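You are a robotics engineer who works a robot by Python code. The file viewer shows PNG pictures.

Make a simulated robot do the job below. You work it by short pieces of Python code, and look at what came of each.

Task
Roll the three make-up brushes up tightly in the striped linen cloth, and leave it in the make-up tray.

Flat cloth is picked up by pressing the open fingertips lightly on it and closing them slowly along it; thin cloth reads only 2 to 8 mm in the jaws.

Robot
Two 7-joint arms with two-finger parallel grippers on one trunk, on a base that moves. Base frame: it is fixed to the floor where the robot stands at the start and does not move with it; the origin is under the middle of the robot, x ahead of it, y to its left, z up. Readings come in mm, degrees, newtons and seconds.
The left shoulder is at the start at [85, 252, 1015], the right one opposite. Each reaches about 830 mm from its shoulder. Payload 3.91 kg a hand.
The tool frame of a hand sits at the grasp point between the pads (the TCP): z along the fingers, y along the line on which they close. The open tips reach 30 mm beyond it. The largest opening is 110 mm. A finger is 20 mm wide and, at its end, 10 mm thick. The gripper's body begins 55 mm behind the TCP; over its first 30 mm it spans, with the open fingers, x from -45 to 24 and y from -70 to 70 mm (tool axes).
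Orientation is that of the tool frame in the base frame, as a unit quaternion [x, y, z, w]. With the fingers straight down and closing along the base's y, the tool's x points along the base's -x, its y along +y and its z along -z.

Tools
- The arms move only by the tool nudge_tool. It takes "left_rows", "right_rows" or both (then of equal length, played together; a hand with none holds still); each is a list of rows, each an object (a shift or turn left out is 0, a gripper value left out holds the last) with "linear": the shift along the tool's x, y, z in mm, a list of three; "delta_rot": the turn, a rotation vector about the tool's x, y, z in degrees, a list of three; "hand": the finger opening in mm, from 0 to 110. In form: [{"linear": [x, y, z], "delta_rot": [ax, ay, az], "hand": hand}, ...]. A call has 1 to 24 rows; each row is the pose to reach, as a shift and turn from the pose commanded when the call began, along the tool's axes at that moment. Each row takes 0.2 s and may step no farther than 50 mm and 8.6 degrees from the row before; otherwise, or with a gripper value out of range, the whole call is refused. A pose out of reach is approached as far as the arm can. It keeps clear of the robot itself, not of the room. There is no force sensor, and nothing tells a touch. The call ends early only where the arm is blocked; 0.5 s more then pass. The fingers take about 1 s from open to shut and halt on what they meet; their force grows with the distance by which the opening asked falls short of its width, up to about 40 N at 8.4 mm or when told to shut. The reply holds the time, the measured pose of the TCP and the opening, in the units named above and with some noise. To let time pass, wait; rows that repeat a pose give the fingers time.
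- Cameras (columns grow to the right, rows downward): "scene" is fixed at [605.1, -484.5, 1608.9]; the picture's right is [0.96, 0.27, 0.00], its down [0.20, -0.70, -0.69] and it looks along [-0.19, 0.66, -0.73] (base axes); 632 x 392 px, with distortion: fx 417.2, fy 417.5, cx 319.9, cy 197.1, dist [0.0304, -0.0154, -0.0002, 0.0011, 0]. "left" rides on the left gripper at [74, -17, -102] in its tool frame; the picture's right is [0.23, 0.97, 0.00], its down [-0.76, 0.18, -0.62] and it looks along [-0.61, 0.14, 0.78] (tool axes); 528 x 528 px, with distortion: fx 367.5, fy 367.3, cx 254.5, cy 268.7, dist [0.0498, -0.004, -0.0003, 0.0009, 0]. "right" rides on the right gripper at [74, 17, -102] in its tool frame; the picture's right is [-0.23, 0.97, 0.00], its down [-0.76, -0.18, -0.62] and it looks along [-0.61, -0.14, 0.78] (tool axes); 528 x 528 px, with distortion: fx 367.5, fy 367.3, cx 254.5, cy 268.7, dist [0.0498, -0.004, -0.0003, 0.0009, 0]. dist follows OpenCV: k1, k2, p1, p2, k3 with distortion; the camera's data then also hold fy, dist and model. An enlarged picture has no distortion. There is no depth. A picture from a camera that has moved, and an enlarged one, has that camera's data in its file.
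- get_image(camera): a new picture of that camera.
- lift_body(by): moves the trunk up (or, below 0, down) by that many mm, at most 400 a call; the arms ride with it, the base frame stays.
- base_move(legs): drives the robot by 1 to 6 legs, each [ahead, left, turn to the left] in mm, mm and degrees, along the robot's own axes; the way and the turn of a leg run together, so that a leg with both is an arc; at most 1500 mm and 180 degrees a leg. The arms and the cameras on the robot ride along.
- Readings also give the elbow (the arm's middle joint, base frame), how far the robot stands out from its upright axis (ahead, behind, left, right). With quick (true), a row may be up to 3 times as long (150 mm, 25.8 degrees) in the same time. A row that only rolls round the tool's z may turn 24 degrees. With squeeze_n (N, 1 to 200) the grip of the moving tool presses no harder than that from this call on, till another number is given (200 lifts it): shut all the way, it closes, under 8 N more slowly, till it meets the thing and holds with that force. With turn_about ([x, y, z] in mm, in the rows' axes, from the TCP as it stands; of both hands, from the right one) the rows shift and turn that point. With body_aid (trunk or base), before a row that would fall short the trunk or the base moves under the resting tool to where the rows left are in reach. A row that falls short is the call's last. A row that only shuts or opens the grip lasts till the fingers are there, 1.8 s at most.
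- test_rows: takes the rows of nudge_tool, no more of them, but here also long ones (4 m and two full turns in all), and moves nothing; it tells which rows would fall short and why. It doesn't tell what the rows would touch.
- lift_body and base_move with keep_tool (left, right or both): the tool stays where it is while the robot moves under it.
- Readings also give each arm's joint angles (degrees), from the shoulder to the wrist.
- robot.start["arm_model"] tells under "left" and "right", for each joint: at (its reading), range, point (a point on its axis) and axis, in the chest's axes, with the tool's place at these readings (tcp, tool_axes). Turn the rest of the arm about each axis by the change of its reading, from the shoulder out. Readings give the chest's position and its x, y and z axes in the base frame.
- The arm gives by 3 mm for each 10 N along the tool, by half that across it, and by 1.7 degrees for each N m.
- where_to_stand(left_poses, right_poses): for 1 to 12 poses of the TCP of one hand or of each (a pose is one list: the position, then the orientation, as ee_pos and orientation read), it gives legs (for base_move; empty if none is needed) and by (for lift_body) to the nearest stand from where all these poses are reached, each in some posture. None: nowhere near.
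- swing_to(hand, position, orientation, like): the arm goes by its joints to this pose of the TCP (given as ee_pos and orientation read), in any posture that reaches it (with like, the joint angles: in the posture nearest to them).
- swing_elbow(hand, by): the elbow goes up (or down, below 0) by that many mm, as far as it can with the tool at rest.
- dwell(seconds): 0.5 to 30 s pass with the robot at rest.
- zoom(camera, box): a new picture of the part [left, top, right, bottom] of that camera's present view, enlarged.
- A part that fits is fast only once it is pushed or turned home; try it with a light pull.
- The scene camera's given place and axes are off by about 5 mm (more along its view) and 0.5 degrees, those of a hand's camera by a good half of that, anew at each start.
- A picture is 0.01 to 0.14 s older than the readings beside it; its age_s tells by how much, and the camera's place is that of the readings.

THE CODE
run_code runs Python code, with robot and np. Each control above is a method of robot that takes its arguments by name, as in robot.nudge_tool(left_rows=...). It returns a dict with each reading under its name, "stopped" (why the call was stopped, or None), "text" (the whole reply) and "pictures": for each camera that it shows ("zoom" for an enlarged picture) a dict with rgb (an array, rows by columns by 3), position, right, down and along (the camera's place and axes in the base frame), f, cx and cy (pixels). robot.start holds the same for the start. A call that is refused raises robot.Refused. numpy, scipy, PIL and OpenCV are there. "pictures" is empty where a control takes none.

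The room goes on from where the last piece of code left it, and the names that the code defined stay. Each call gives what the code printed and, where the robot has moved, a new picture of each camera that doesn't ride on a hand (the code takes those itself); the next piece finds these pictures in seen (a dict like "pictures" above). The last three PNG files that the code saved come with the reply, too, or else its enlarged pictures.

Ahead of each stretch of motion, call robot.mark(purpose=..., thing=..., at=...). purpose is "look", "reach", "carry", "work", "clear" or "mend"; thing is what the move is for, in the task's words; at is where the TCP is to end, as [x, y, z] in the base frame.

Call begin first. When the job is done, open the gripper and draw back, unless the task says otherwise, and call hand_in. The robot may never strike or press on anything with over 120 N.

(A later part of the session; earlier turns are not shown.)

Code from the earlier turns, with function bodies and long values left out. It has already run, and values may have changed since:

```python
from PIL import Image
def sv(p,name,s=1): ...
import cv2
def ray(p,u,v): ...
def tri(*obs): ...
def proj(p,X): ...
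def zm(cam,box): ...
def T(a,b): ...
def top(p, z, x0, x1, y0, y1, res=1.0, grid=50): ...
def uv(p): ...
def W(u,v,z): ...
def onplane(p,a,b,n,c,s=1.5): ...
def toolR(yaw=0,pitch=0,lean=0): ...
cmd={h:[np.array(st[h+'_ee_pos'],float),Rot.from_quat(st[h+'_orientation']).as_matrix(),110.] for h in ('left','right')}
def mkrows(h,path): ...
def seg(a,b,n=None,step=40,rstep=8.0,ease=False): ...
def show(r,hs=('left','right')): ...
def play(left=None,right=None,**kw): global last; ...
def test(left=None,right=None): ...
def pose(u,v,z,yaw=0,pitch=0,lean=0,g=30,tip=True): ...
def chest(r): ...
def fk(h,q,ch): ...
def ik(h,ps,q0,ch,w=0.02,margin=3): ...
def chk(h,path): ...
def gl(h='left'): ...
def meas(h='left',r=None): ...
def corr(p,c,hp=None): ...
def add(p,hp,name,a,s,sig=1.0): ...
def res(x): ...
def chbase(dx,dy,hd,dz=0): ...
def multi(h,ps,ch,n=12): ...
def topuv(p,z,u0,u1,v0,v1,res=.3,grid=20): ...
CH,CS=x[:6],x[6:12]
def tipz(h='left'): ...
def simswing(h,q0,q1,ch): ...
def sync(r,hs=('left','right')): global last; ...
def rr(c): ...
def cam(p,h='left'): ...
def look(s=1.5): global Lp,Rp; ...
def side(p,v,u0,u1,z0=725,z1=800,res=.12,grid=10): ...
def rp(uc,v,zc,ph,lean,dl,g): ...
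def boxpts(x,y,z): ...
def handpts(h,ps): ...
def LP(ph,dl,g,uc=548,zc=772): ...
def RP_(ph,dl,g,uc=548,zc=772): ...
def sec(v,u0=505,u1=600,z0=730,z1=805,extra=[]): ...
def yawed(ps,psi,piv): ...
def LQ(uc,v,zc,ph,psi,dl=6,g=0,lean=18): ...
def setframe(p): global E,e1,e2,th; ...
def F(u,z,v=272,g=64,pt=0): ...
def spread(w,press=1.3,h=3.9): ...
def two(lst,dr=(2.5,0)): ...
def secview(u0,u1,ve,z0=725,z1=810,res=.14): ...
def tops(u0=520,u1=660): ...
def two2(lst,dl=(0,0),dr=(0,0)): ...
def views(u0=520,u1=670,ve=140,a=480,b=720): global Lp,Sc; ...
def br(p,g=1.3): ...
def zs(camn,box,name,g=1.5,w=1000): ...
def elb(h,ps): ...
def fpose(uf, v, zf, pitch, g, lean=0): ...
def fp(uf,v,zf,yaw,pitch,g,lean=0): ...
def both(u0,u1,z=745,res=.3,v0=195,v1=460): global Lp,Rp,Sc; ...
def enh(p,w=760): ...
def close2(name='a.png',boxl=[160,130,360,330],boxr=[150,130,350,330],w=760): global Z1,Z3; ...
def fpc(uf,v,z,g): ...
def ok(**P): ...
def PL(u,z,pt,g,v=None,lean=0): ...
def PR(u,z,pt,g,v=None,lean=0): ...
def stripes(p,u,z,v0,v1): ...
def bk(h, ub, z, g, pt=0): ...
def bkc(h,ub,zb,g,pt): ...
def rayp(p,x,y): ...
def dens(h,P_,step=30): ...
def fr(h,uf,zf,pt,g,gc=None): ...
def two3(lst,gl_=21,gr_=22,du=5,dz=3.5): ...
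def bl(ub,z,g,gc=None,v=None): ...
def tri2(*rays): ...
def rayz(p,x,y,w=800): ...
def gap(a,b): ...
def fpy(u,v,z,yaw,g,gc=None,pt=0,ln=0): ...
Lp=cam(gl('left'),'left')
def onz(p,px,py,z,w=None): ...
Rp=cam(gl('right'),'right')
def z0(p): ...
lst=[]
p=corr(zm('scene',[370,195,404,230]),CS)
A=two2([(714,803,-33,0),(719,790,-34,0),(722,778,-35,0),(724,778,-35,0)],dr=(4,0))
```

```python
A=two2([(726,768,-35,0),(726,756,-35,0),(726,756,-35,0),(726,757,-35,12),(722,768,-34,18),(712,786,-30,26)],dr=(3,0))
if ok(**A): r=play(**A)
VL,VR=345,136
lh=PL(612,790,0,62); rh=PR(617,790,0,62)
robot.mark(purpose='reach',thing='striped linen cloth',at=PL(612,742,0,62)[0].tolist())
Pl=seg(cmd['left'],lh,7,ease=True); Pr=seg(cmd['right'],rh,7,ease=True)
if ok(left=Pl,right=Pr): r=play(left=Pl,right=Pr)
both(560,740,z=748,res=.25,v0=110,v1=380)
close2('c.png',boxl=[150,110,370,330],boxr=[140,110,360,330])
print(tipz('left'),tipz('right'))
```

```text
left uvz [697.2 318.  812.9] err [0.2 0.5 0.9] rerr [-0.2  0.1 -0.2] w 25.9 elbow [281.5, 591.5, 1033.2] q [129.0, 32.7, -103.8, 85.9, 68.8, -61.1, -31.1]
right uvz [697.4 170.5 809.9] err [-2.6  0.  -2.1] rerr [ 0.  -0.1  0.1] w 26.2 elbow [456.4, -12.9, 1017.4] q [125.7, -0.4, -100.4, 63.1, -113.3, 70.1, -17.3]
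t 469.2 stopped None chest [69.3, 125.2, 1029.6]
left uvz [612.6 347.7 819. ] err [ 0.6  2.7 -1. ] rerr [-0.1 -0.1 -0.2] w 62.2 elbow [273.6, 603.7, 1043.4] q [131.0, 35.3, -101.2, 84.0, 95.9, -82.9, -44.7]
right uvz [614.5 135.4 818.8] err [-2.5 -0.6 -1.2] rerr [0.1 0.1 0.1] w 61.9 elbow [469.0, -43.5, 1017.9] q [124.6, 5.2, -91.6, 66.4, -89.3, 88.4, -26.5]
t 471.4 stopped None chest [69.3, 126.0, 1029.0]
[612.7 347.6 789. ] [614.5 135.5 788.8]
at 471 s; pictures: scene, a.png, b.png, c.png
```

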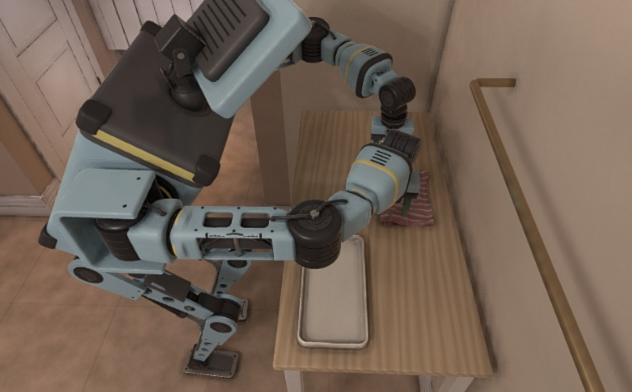

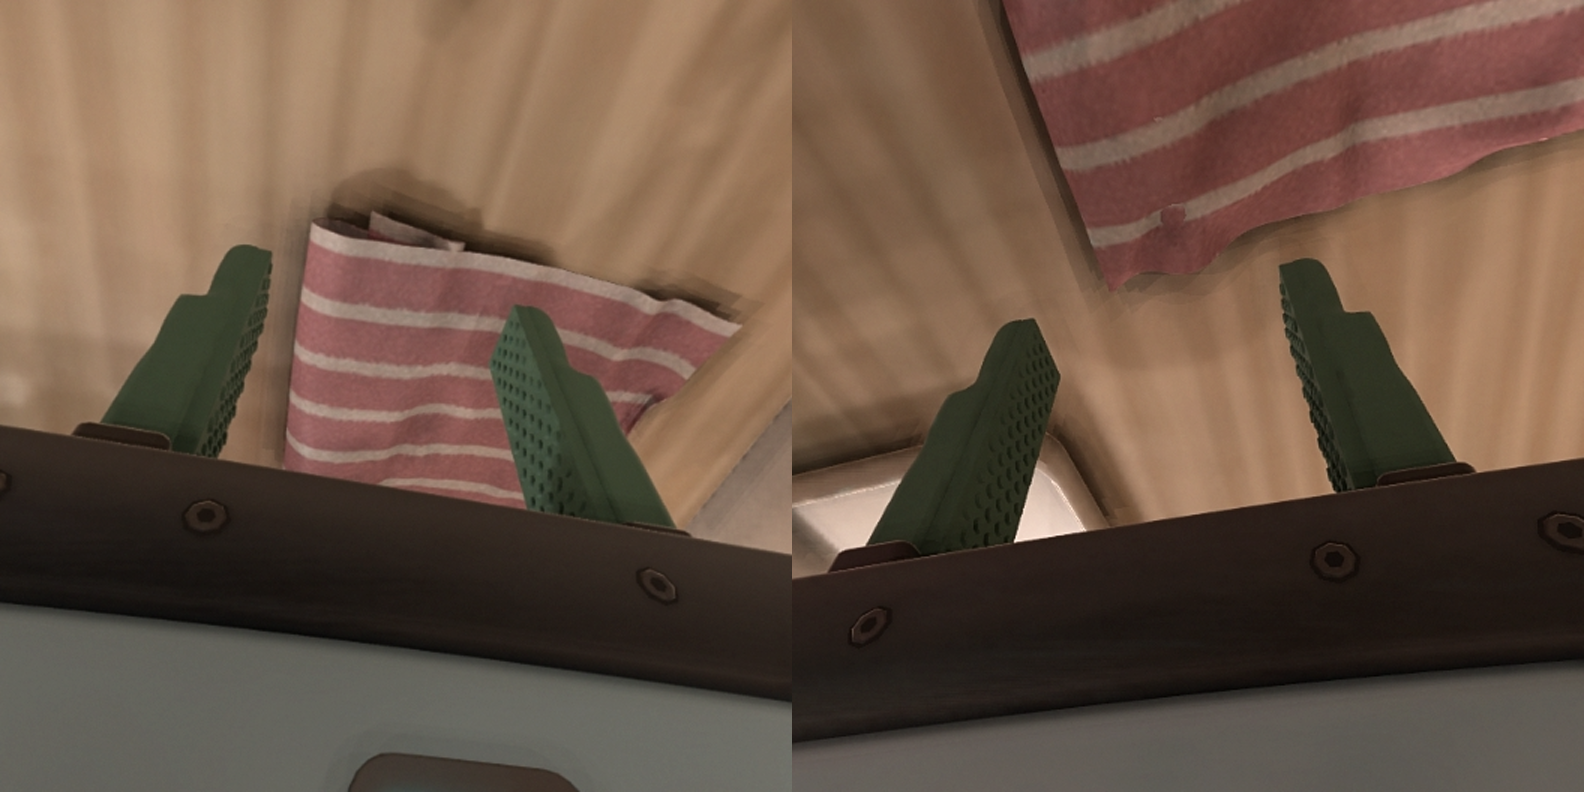

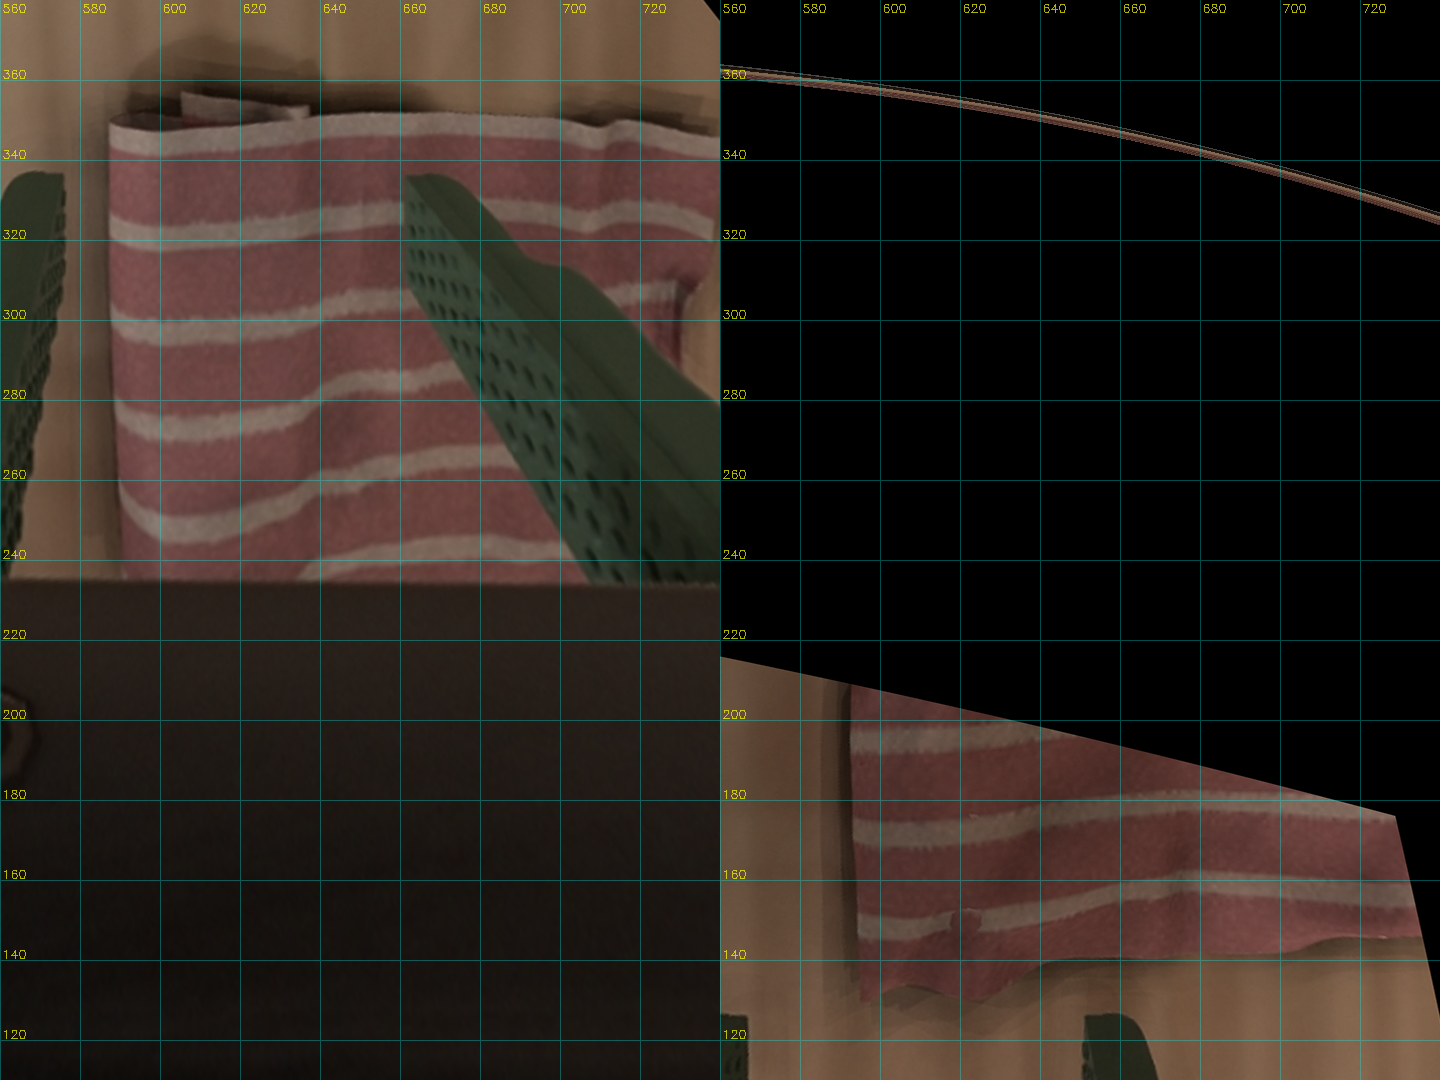

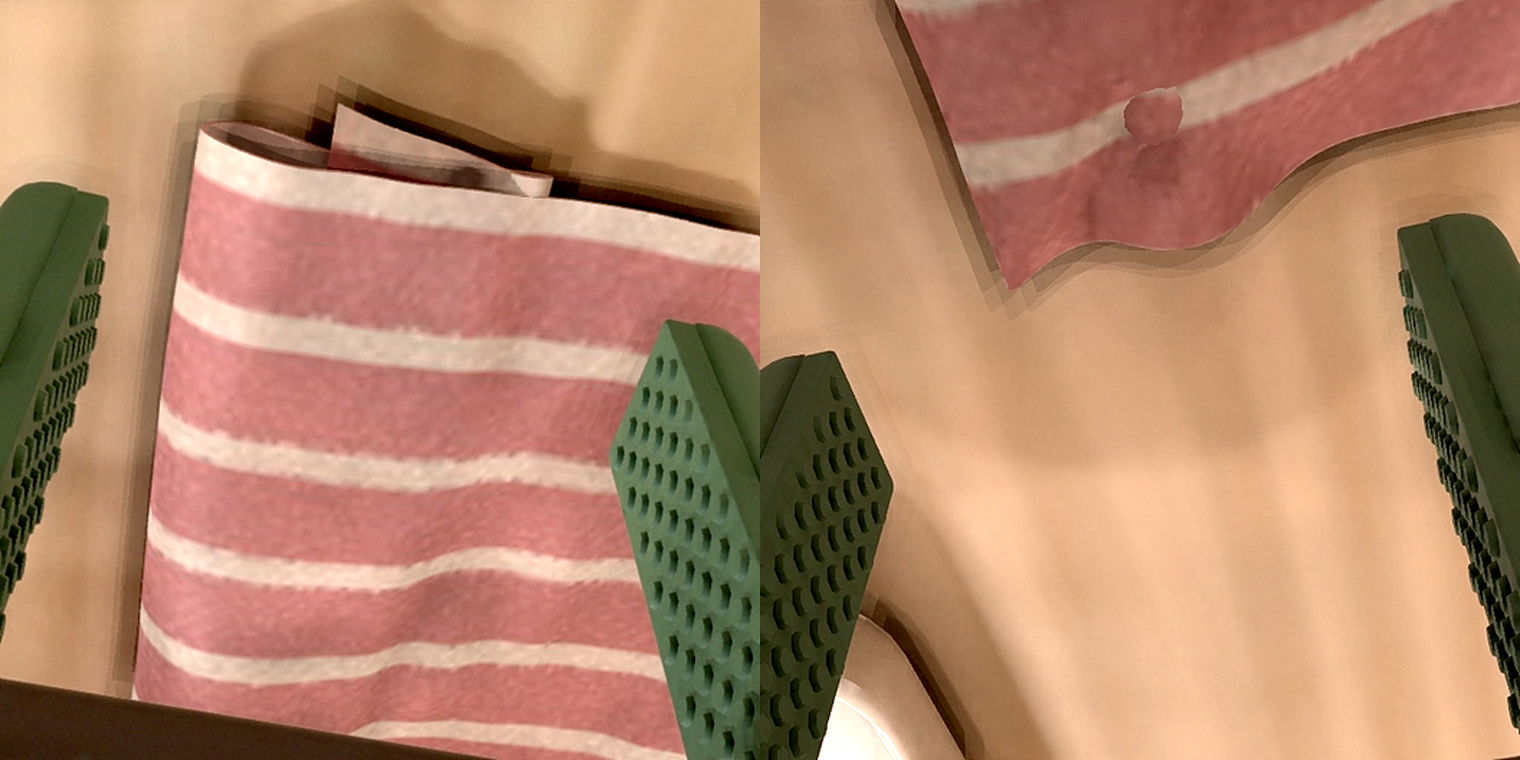

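```python
VL,VR=344.5,137.5
robot.mark(purpose='work',thing='striped linen cloth',at=PL(609,742,0,10)[0].tolist())
l1=PL(612,742.5,0,62); r1=PR(618,742.5,0,62)
Pl=seg(cmd['left'],l1,6,ease=True)+seg(l1,PL(608,742.5,0,30),7)
Pr=seg(cmd['right'],r1,6,ease=True)+seg(r1,PR(615,742.5,0,30),7)
if ok(left=Pl,right=Pr): r=play(left=Pl,right=Pr,squeeze_n=10)
both(560,740,z=748,res=.25,v0=110,v1=380)
close2('b.png',boxl=[150,110,370,330],boxr=[140,110,360,330])
print(tipz('left'),tipz('right'))
p=corr(zm('scene',[365,190,420,235]),CS); Image.fromarray(br(p,1.6)).resize((990,810),Image.LANCZOS).save('c.png')
```

```text
left uvz [608.1 346.2 772.8] err [0.1 1.7 0.3] rerr [ 0.   0.  -0.2] w 29.6 elbow [276.6, 604.1, 1027.1] q [127.6, 35.0, -103.9, 84.2, 93.7, -77.9, -44.0]
right uvz [611.9 139.9 772.3] err [-3.1  2.4 -0.2] rerr [ 0.1 -0.2  0.1] w 30.2 elbow [464.6, -37.7, 993.6] q [121.2, 4.6, -94.8, 65.8, -91.3, 83.7, -26.2]
t 485.5 stopped None chest [69.3, 126.0, 1028.9]
[608.1 346.2 742.8] [612.  140.  742.3]
at 486 s; pictures: scene, a.png, b.png, c.png
```

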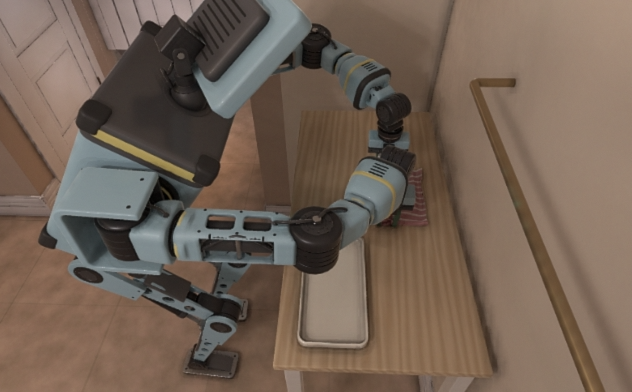

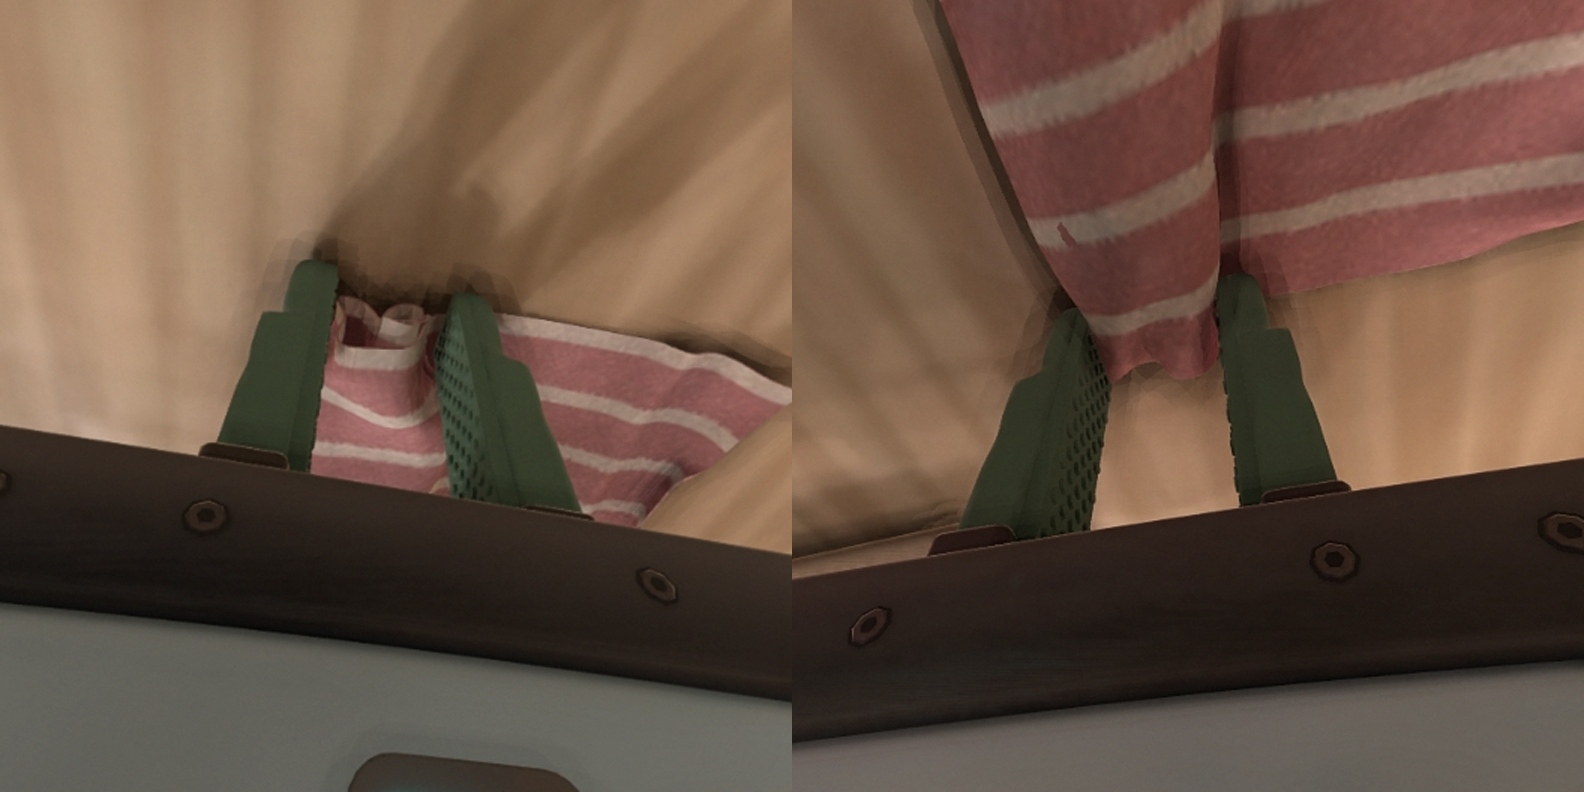

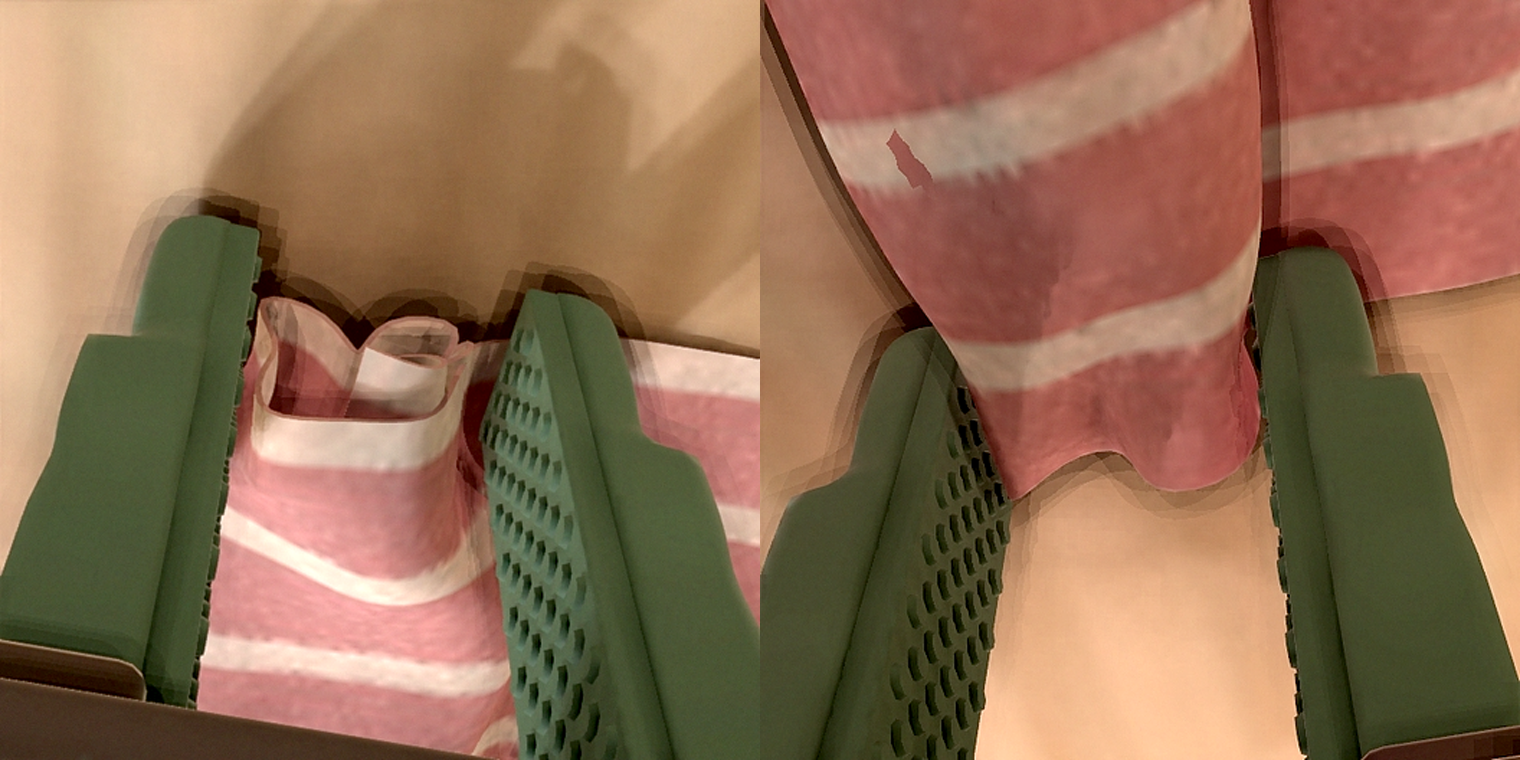

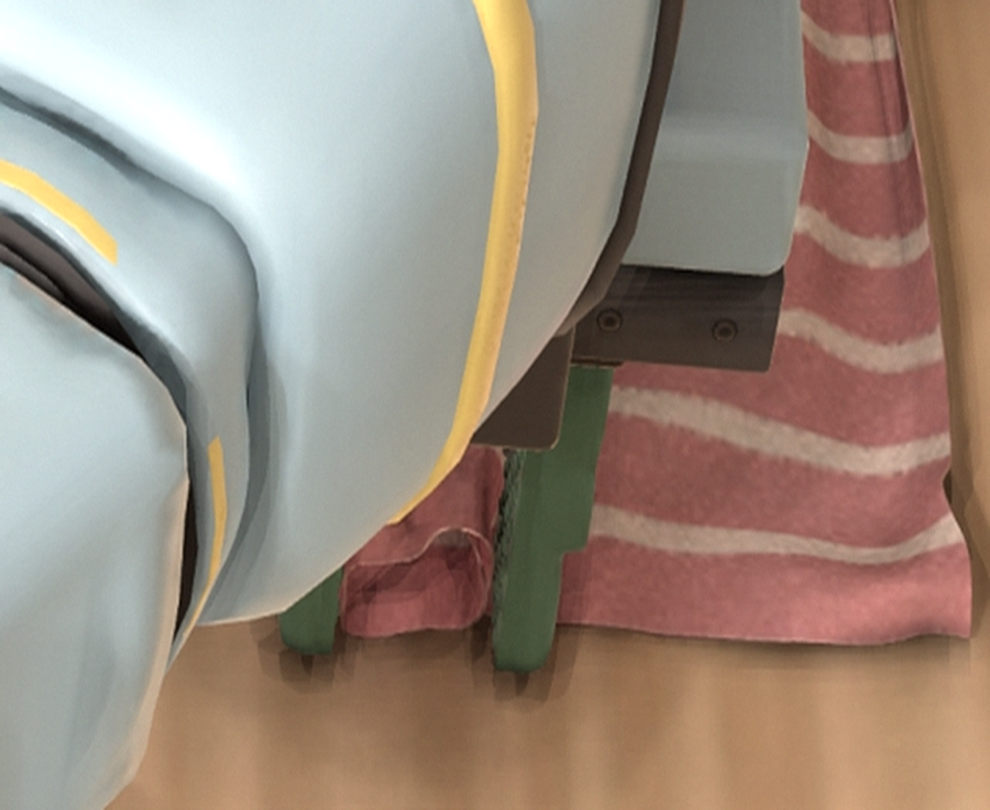

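```python
l2=PL(608,742.5,0,0); r2=PR(615,742.5,0,0)
Pl=[PL(608,742.5,0,g) for g in (26,22,18,14,10,6,0,0,0)]
Pr=[PR(615,742.5,0,g) for g in (26,22,18,14,10,6,0,0,0)]
r=play(left=Pl,right=Pr,squeeze_n=12)
both(560,740,z=748,res=.25,v0=110,v1=380)
close2('b.png',boxl=[150,110,370,330],boxr=[140,110,360,330])
print(tipz('left'),tipz('right'))
p=corr(zm('scene',[365,190,420,235]),CS); Image.fromarray(br(p,1.6)).resize((990,810),Image.LANCZOS).save('c.png')
```

```text
left uvz [609.8 345.5 774.1] err [1.8 1.  1.6] rerr [-0.2 -0.1 -0.2] w 3.9 elbow [276.6, 604.1, 1027.1] q [127.5, 35.1, -103.8, 84.3, 93.7, -77.8, -43.9]
right uvz [612.1 139.6 772.3] err [-2.9  2.1 -0.2] rerr [0.4 0.3 0. ] w 3.7 elbow [464.6, -39.4, 995.0] q [121.1, 4.5, -94.6, 65.4, -91.0, 83.9, -26.6]
t 494.7 stopped None chest [69.2, 126.0, 1028.9]
[609.8 345.4 744.1] [612.  139.8 742.3]
at 495 s; pictures: scene, a.png, b.png, c.png
```

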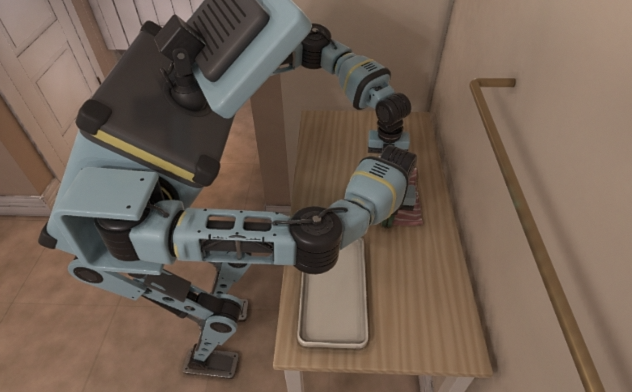

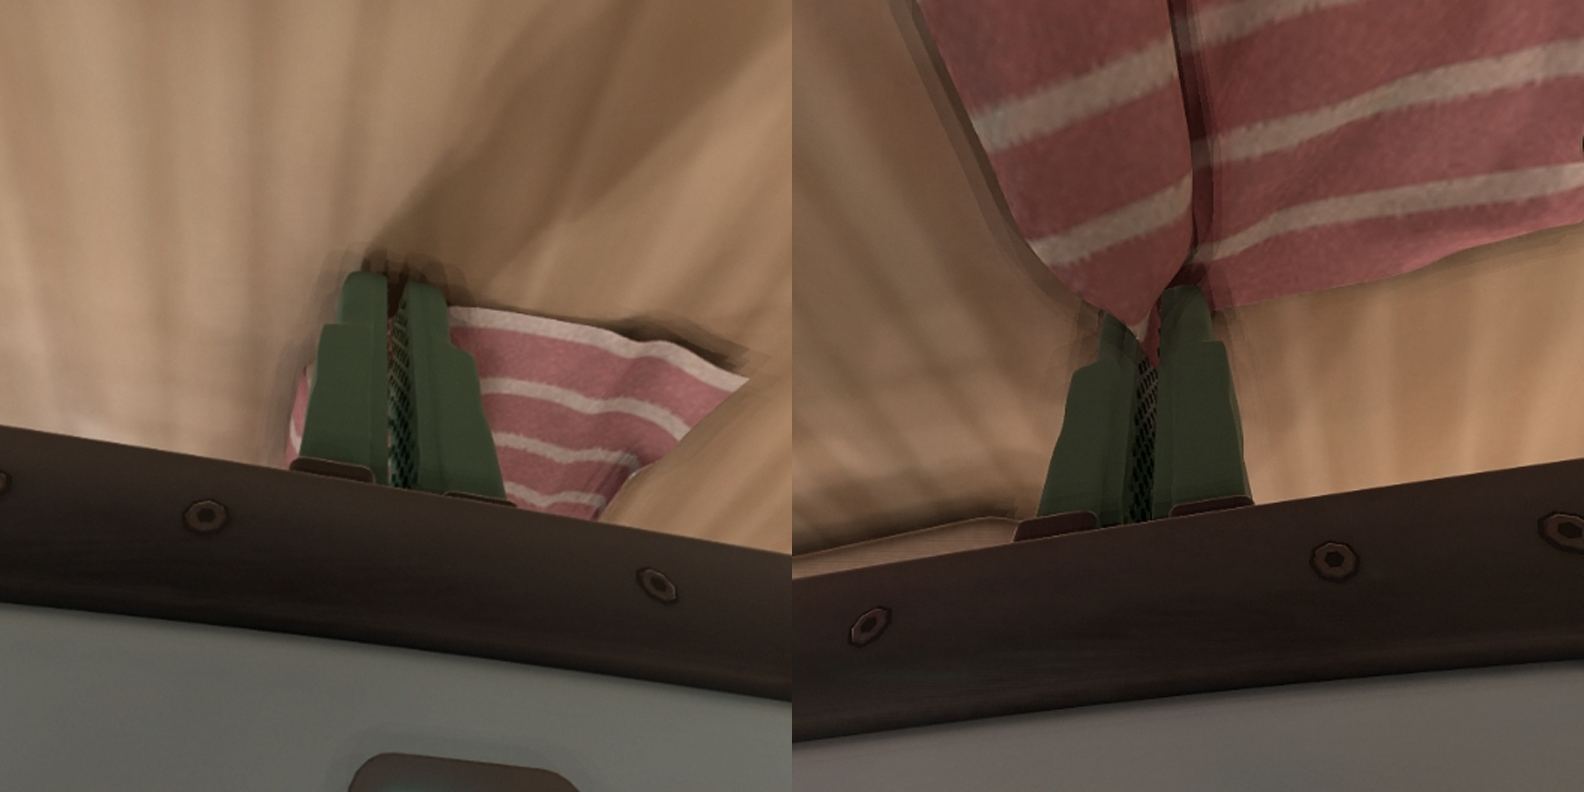

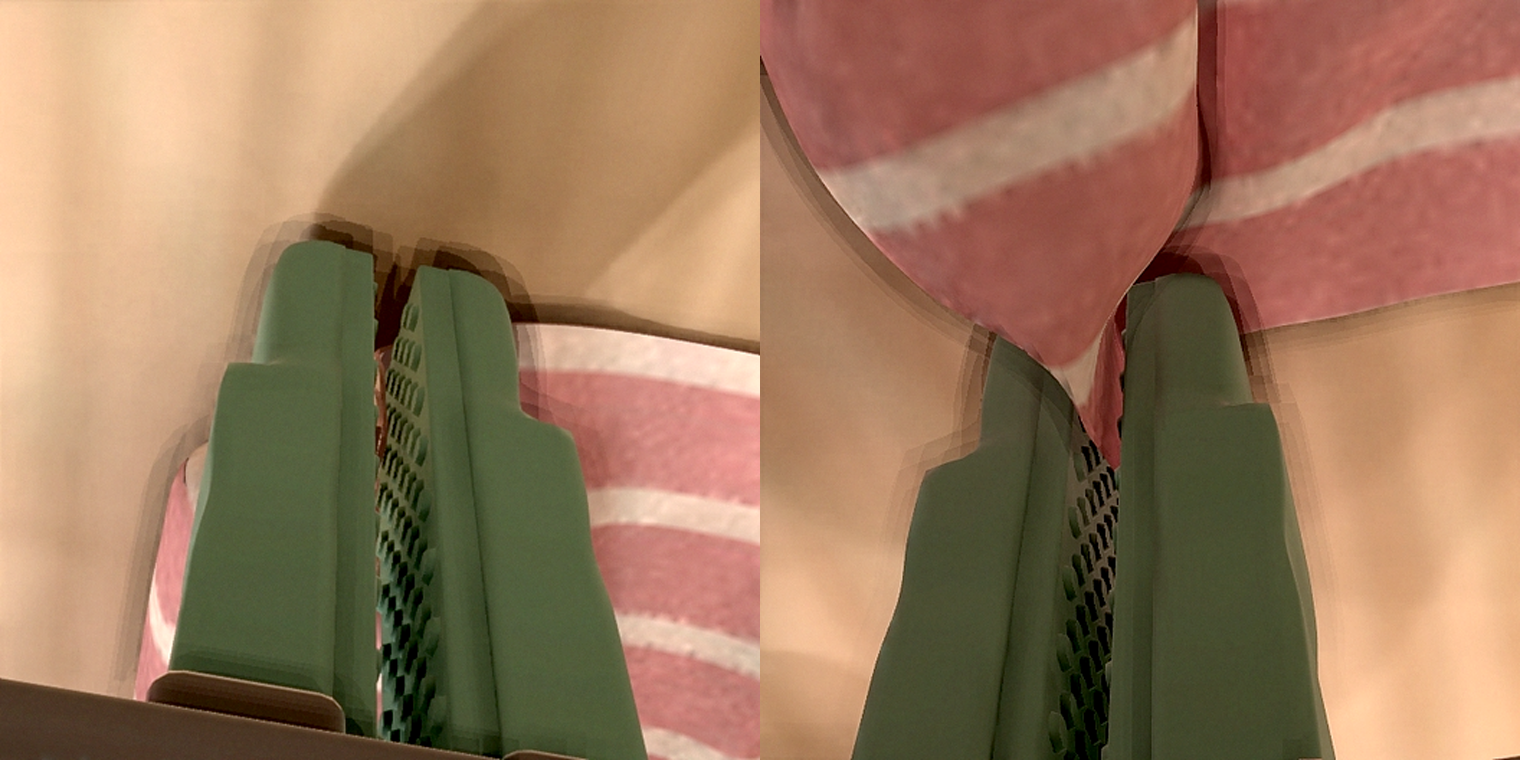

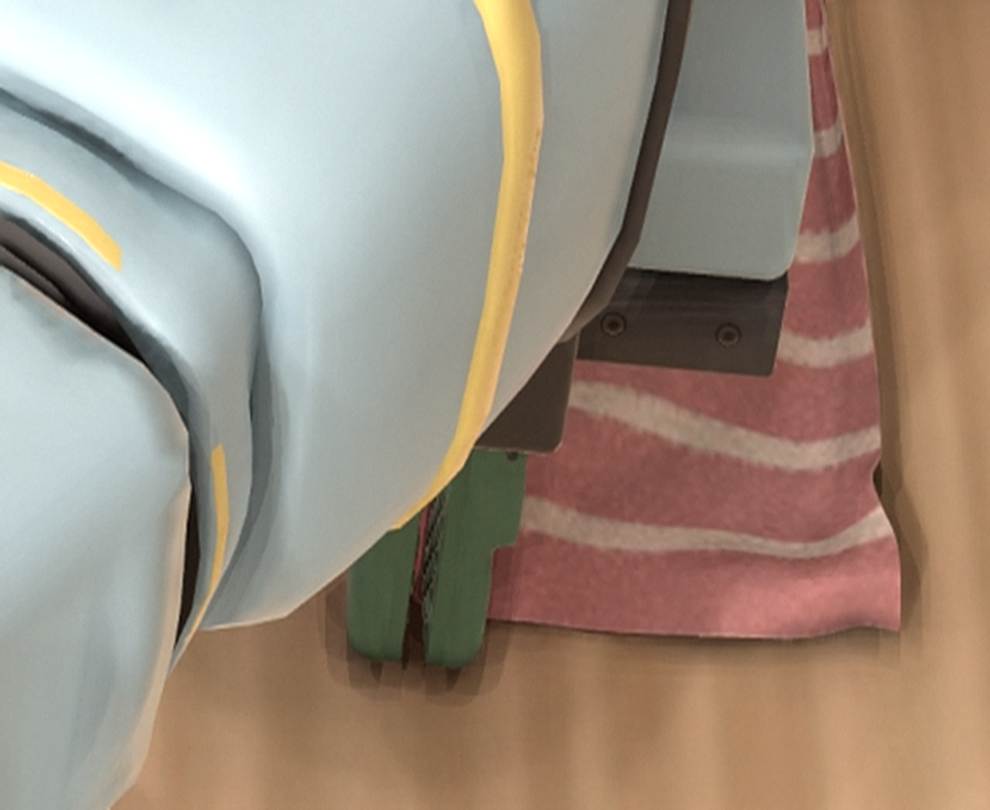

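```python
Z1=zm('left',[185,200,285,320]); Z3=zm('right',[185,150,285,270])
def big(p,h=900,g=1.7):
    im=Image.fromarray(br(p,g)); return np.array(im.resize((int(h*im.width/im.height),h),Image.LANCZOS))
Image.fromarray(np.hstack([big(Z1),big(Z3)])).save('a.png')
Image.fromarray(np.hstack([topuv(Lp,748,570,720,230,380,.2,10),topuv(Rp,755,570,720,100,250,.2,10)])).save('b.png')
```

```text
at 495 s; pictures: a.png, b.png
```

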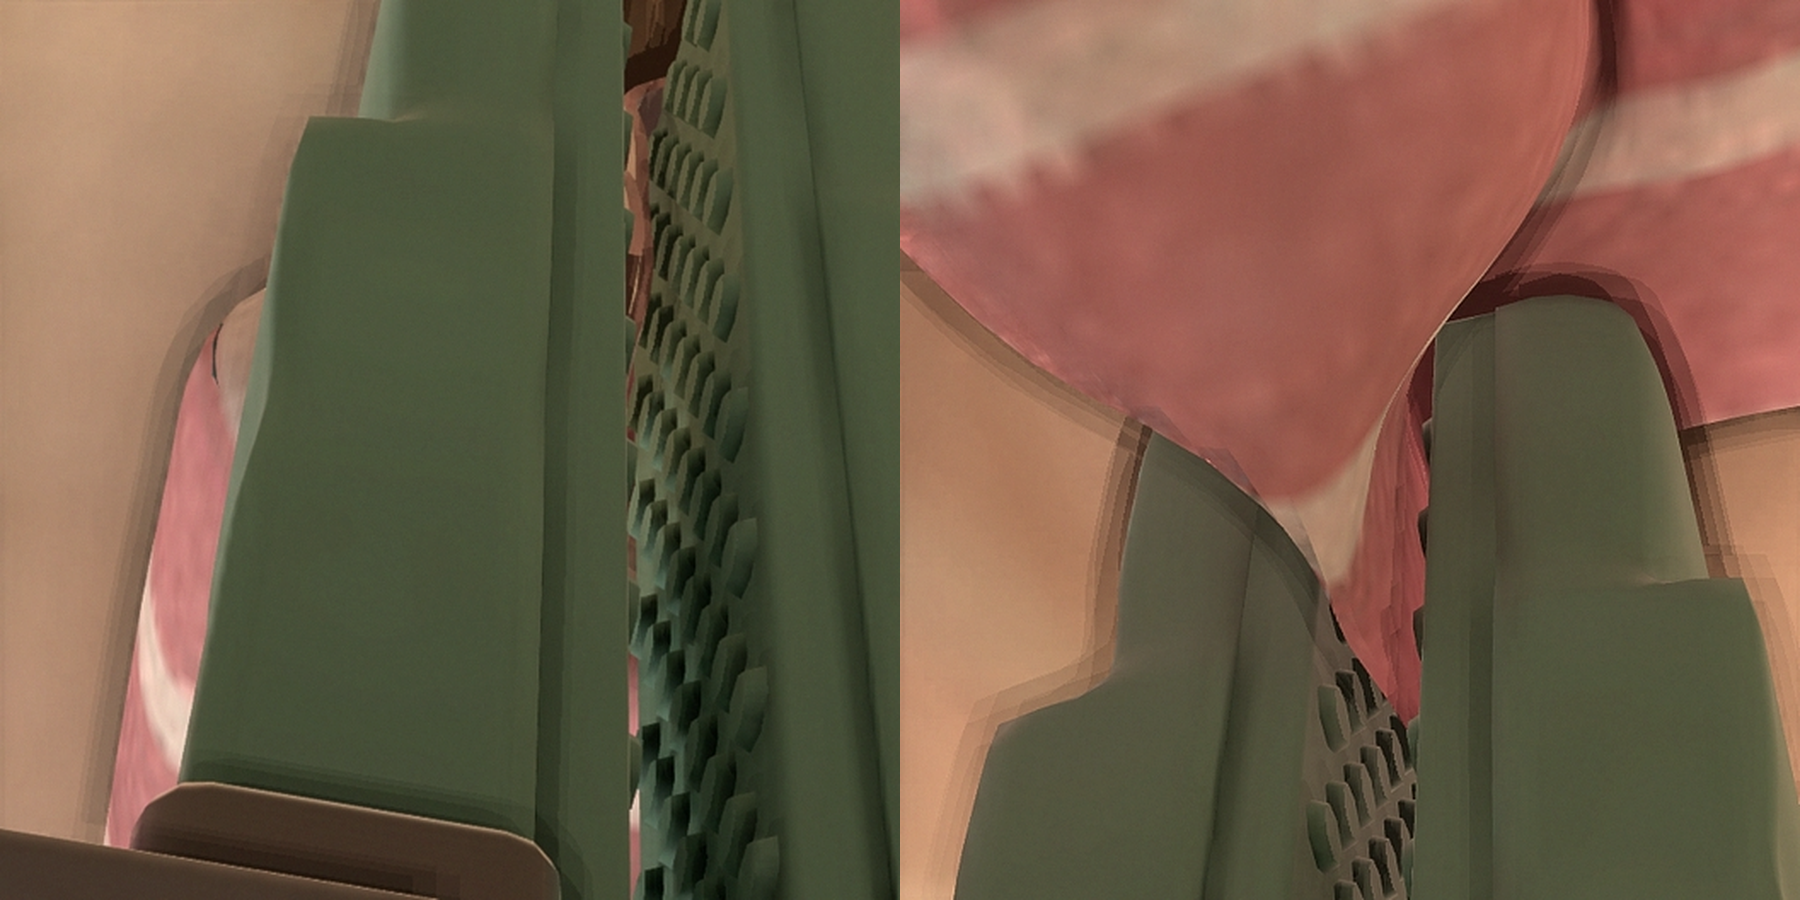

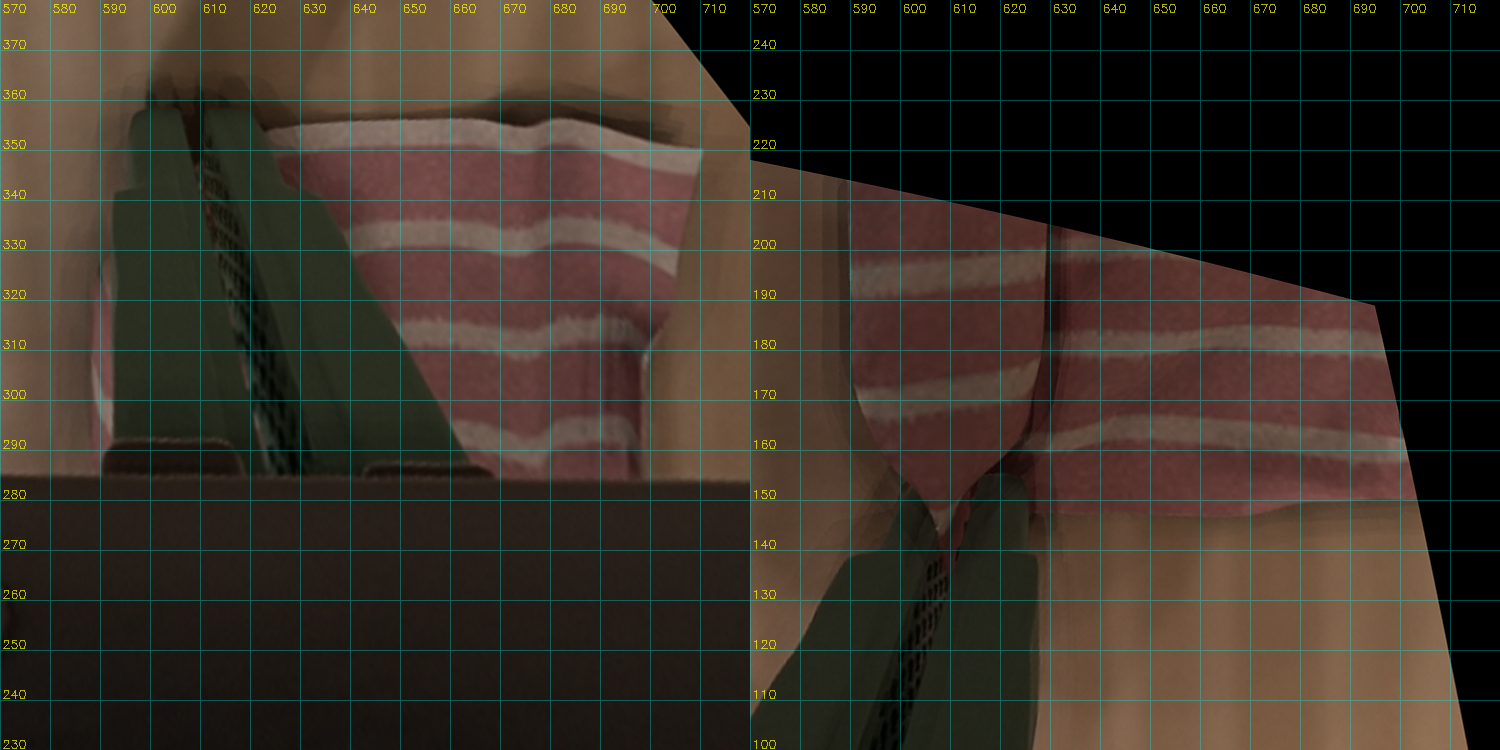

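```python
def pair(u,vc,z,pt,g=0,fr_=0,sp=206.5,du=3):
    setframe(fr_); o=dict(left=pose(u,vc+sp/2-1,z,0,pt,0,g),right=pose(u+du,vc-sp/2,z,0,pt,0,g)); return o
def path(keys,ns):
    out={'left':[],'right':[]}; a={h:cmd[h] for h in out}
    for k,n in zip(keys,ns):
        for h in out: out[h]+=seg(a[h],k[h],n)
        a=k
    return out
def yawpair(u,vc,z,pt,yaw,g=0,sp=206.5):
    # centre given in table frame, axis yawed by yaw
    setframe(0); c=W(u,vc,z); setframe(yaw); q=uv(c); o=pair(q[0],q[1],z,pt,g,yaw,sp); return o
setframe(-3); c0=(cmd['left'][0]+cmd['right'][0])/2; setframe(0); print(uv(c0))
keys=[yawpair(622,208.5,770,0,-3),yawpair(615,200,830,0,-3),yawpair(580,130,866,-5,-2.5),yawpair(520,30,866,-12,-1.5),yawpair(470,-60,860,-18,-.5),yawpair(455,-90,835,-20,0),yawpair(480,-90,790,-30,0),yawpair(515,-90,756,-48,0)]
A=path(keys,[1,2,3,3,3,2,2,3]); print(ok(**A))
setframe(-3)
robot.mark(purpose='carry',thing='rolled cloth with the brushes',at=keys[-1]['left'][0].tolist())
Pl=[PL(608+.3*i,z,0,0) for i,z in enumerate((744,747,751,756,762,768))]; Pr=[PR(615-.3*i,z,0,0) for i,z in enumerate((744,747,751,756,762,768))]
r=play(left=Pl,right=Pr)
both(560,740,z=770,res=.25,v0=110,v1=380)
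close2('b.png',boxl=[150,110,370,330],boxr=[140,110,360,330])
p=corr(zm('scene',[365,180,425,235]),CS); Image.fromarray(br(p,1.6)).resize((960,880),Image.LANCZOS).save('c.png')
```

```text
[623.3 208.7 772.5]
True
left uvz [611.  346.2 796.2] err [ 1.5  1.7 -1.8] rerr [-0.2  0.  -0.2] w 3.9 elbow [272.4, 603.2, 1034.9] q [129.3, 35.4, -102.4, 84.4, 94.9, -80.5, -44.3]
right uvz [611.  136.8 796.2] err [-2.5 -0.7 -1.8] rerr [ 0.3  0.2 -0.1] w 3.3 elbow [466.1, -43.3, 1007.7] q [123.2, 5.1, -93.4, 66.7, -89.7, 86.1, -25.9]
t 496.4 stopped None chest [69.3, 126.1, 1028.9]
at 497 s; pictures: scene, a.png, b.png, c.png
```

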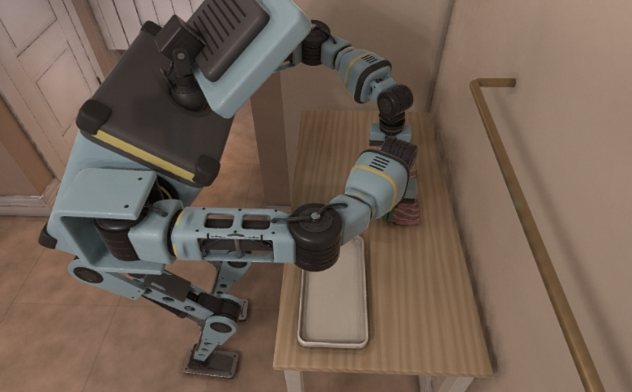

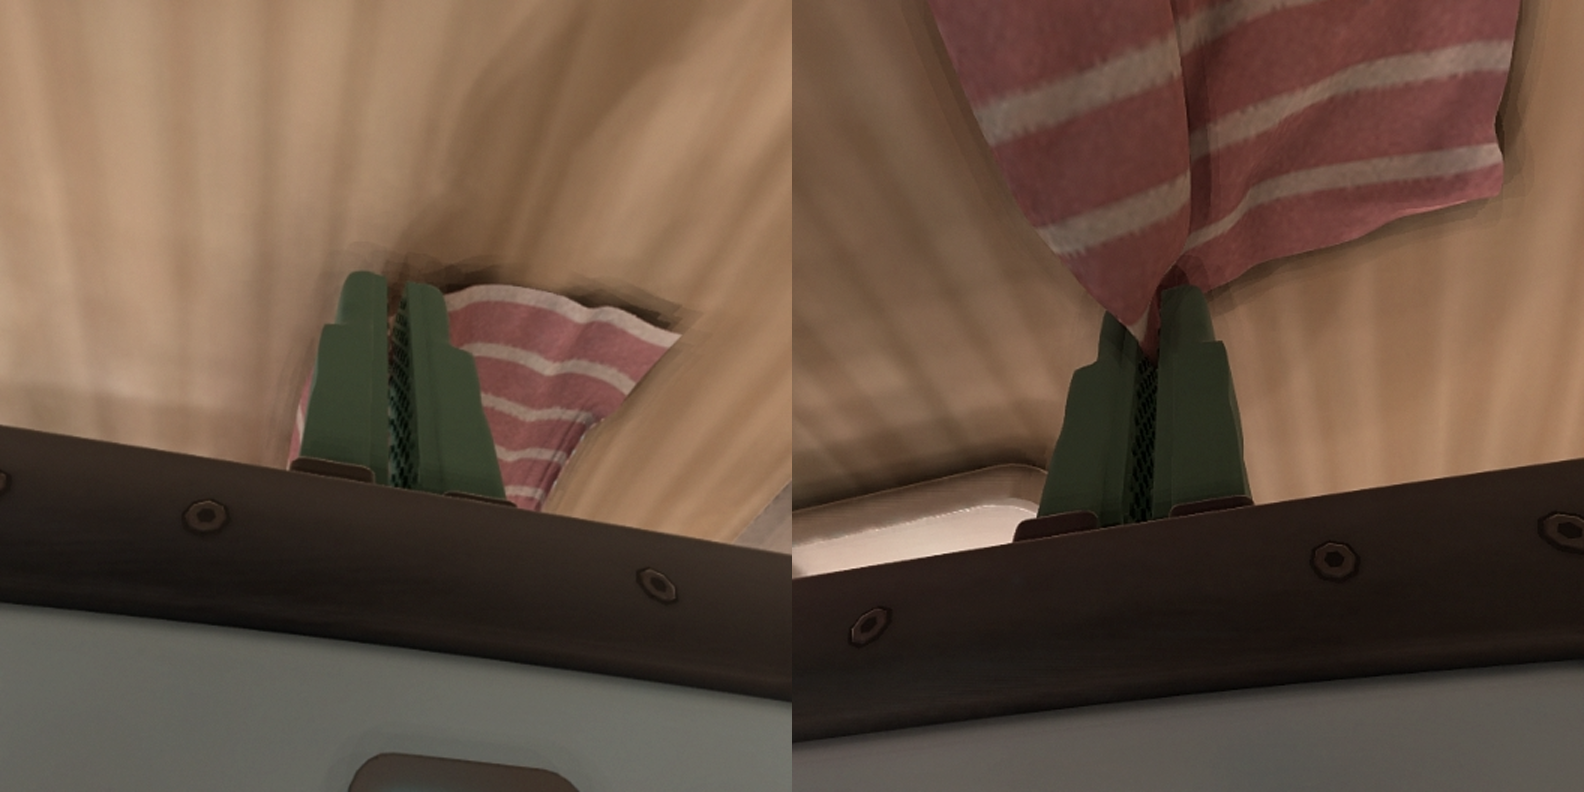

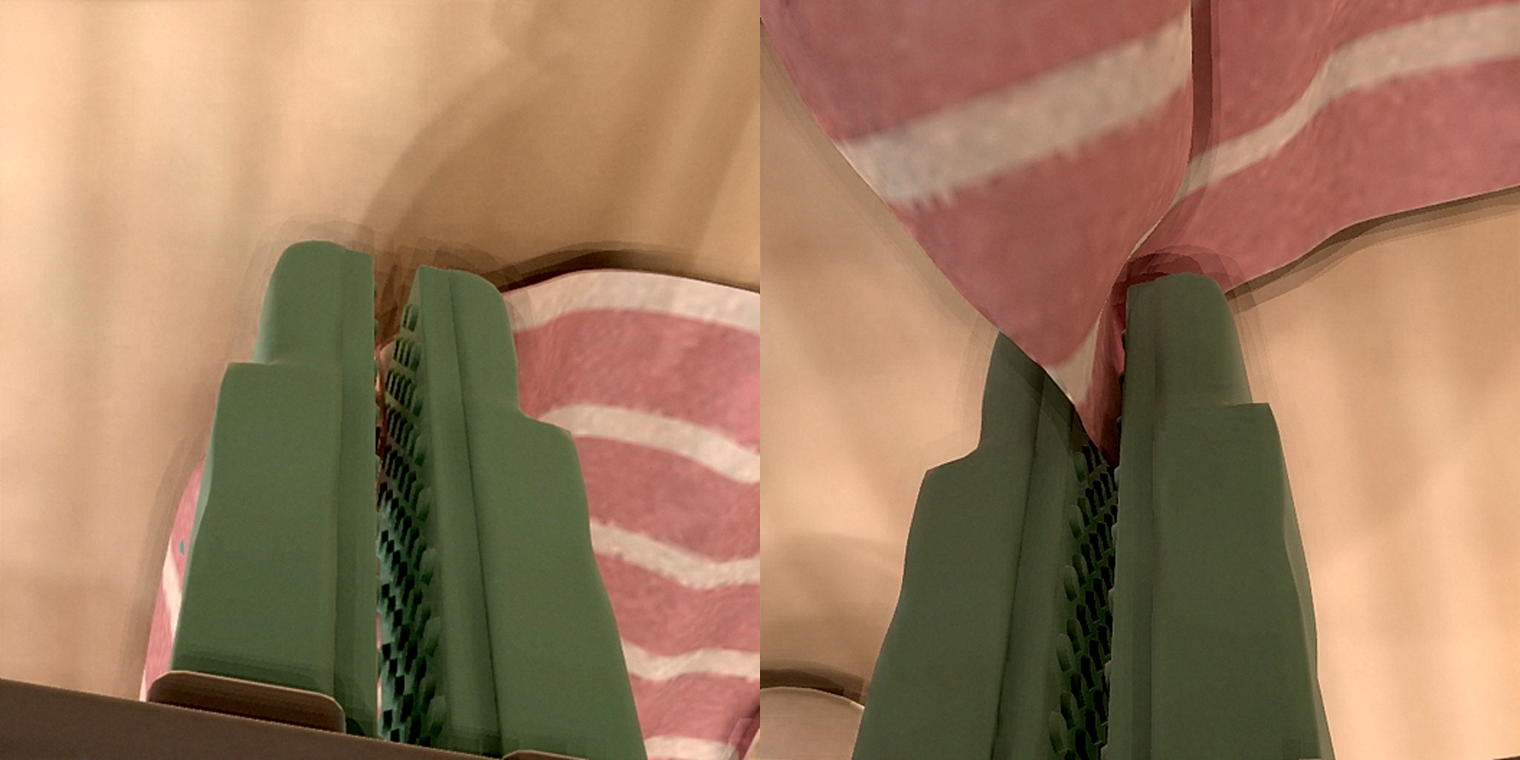

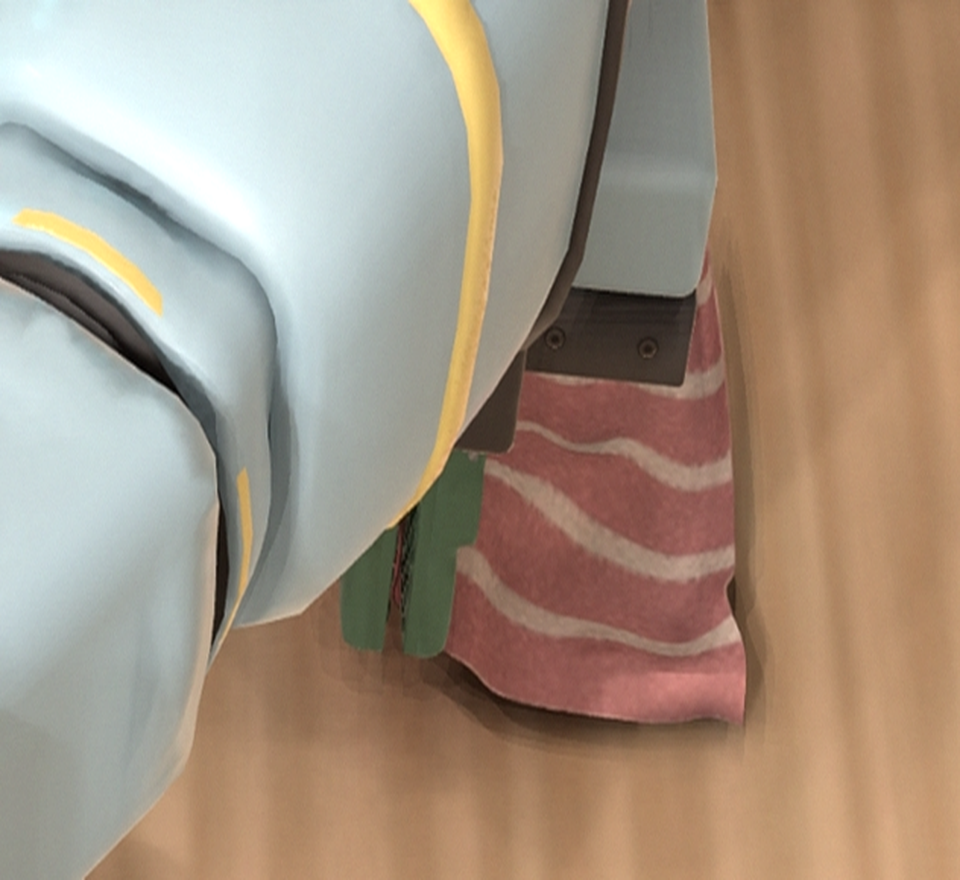

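```python
SP=204.5
keys=[yawpair(622,206,800,0,-3,sp=SP),yawpair(612,192,838,0,-3,sp=SP),yawpair(590,150,860,0,-2.5,sp=SP),yawpair(520,30,866,4,-1.5,sp=SP),yawpair(465,-60,866,8,-.5,sp=SP),yawpair(445,-90,858,10,0,sp=SP)]
A=path(keys,[2,2,2,5,4,3])
if ok(**A): r=play(**A)
setframe(0)
both(380,560,z=850,res=.25,v0=-230,v1=50)
print(tipz('left'),tipz('right'))
p=corr(zm('scene',[270,190,400,360]),CS); Image.fromarray(br(p,1.5)).resize((780,1020),Image.LANCZOS).save('b.png')
```

```text
left uvz [450.2  13.  888. ] err [-0.   1.7  0.5] rerr [-0.2 -0.2 -0.1] w 3.9 elbow [352.0, 410.3, 1091.7] q [137.8, -1.1, -95.1, 86.7, 113.2, -86.0, -3.5]
right uvz [ 450.1 -190.8  887.4] err [-3.1  1.5 -0.1] rerr [ 0.   0.1 -0.1] w 3.3 elbow [377.8, -351.5, 1038.7] q [130.4, 62.2, -86.8, 118.3, -75.2, 101.5, -32.6]
t 501.1 stopped None chest [69.4, 126.1, 1031.3]
[445.   12.9 858.4] [ 444.8 -190.7  857.9]
at 501 s; pictures: scene, a.png, b.png
```

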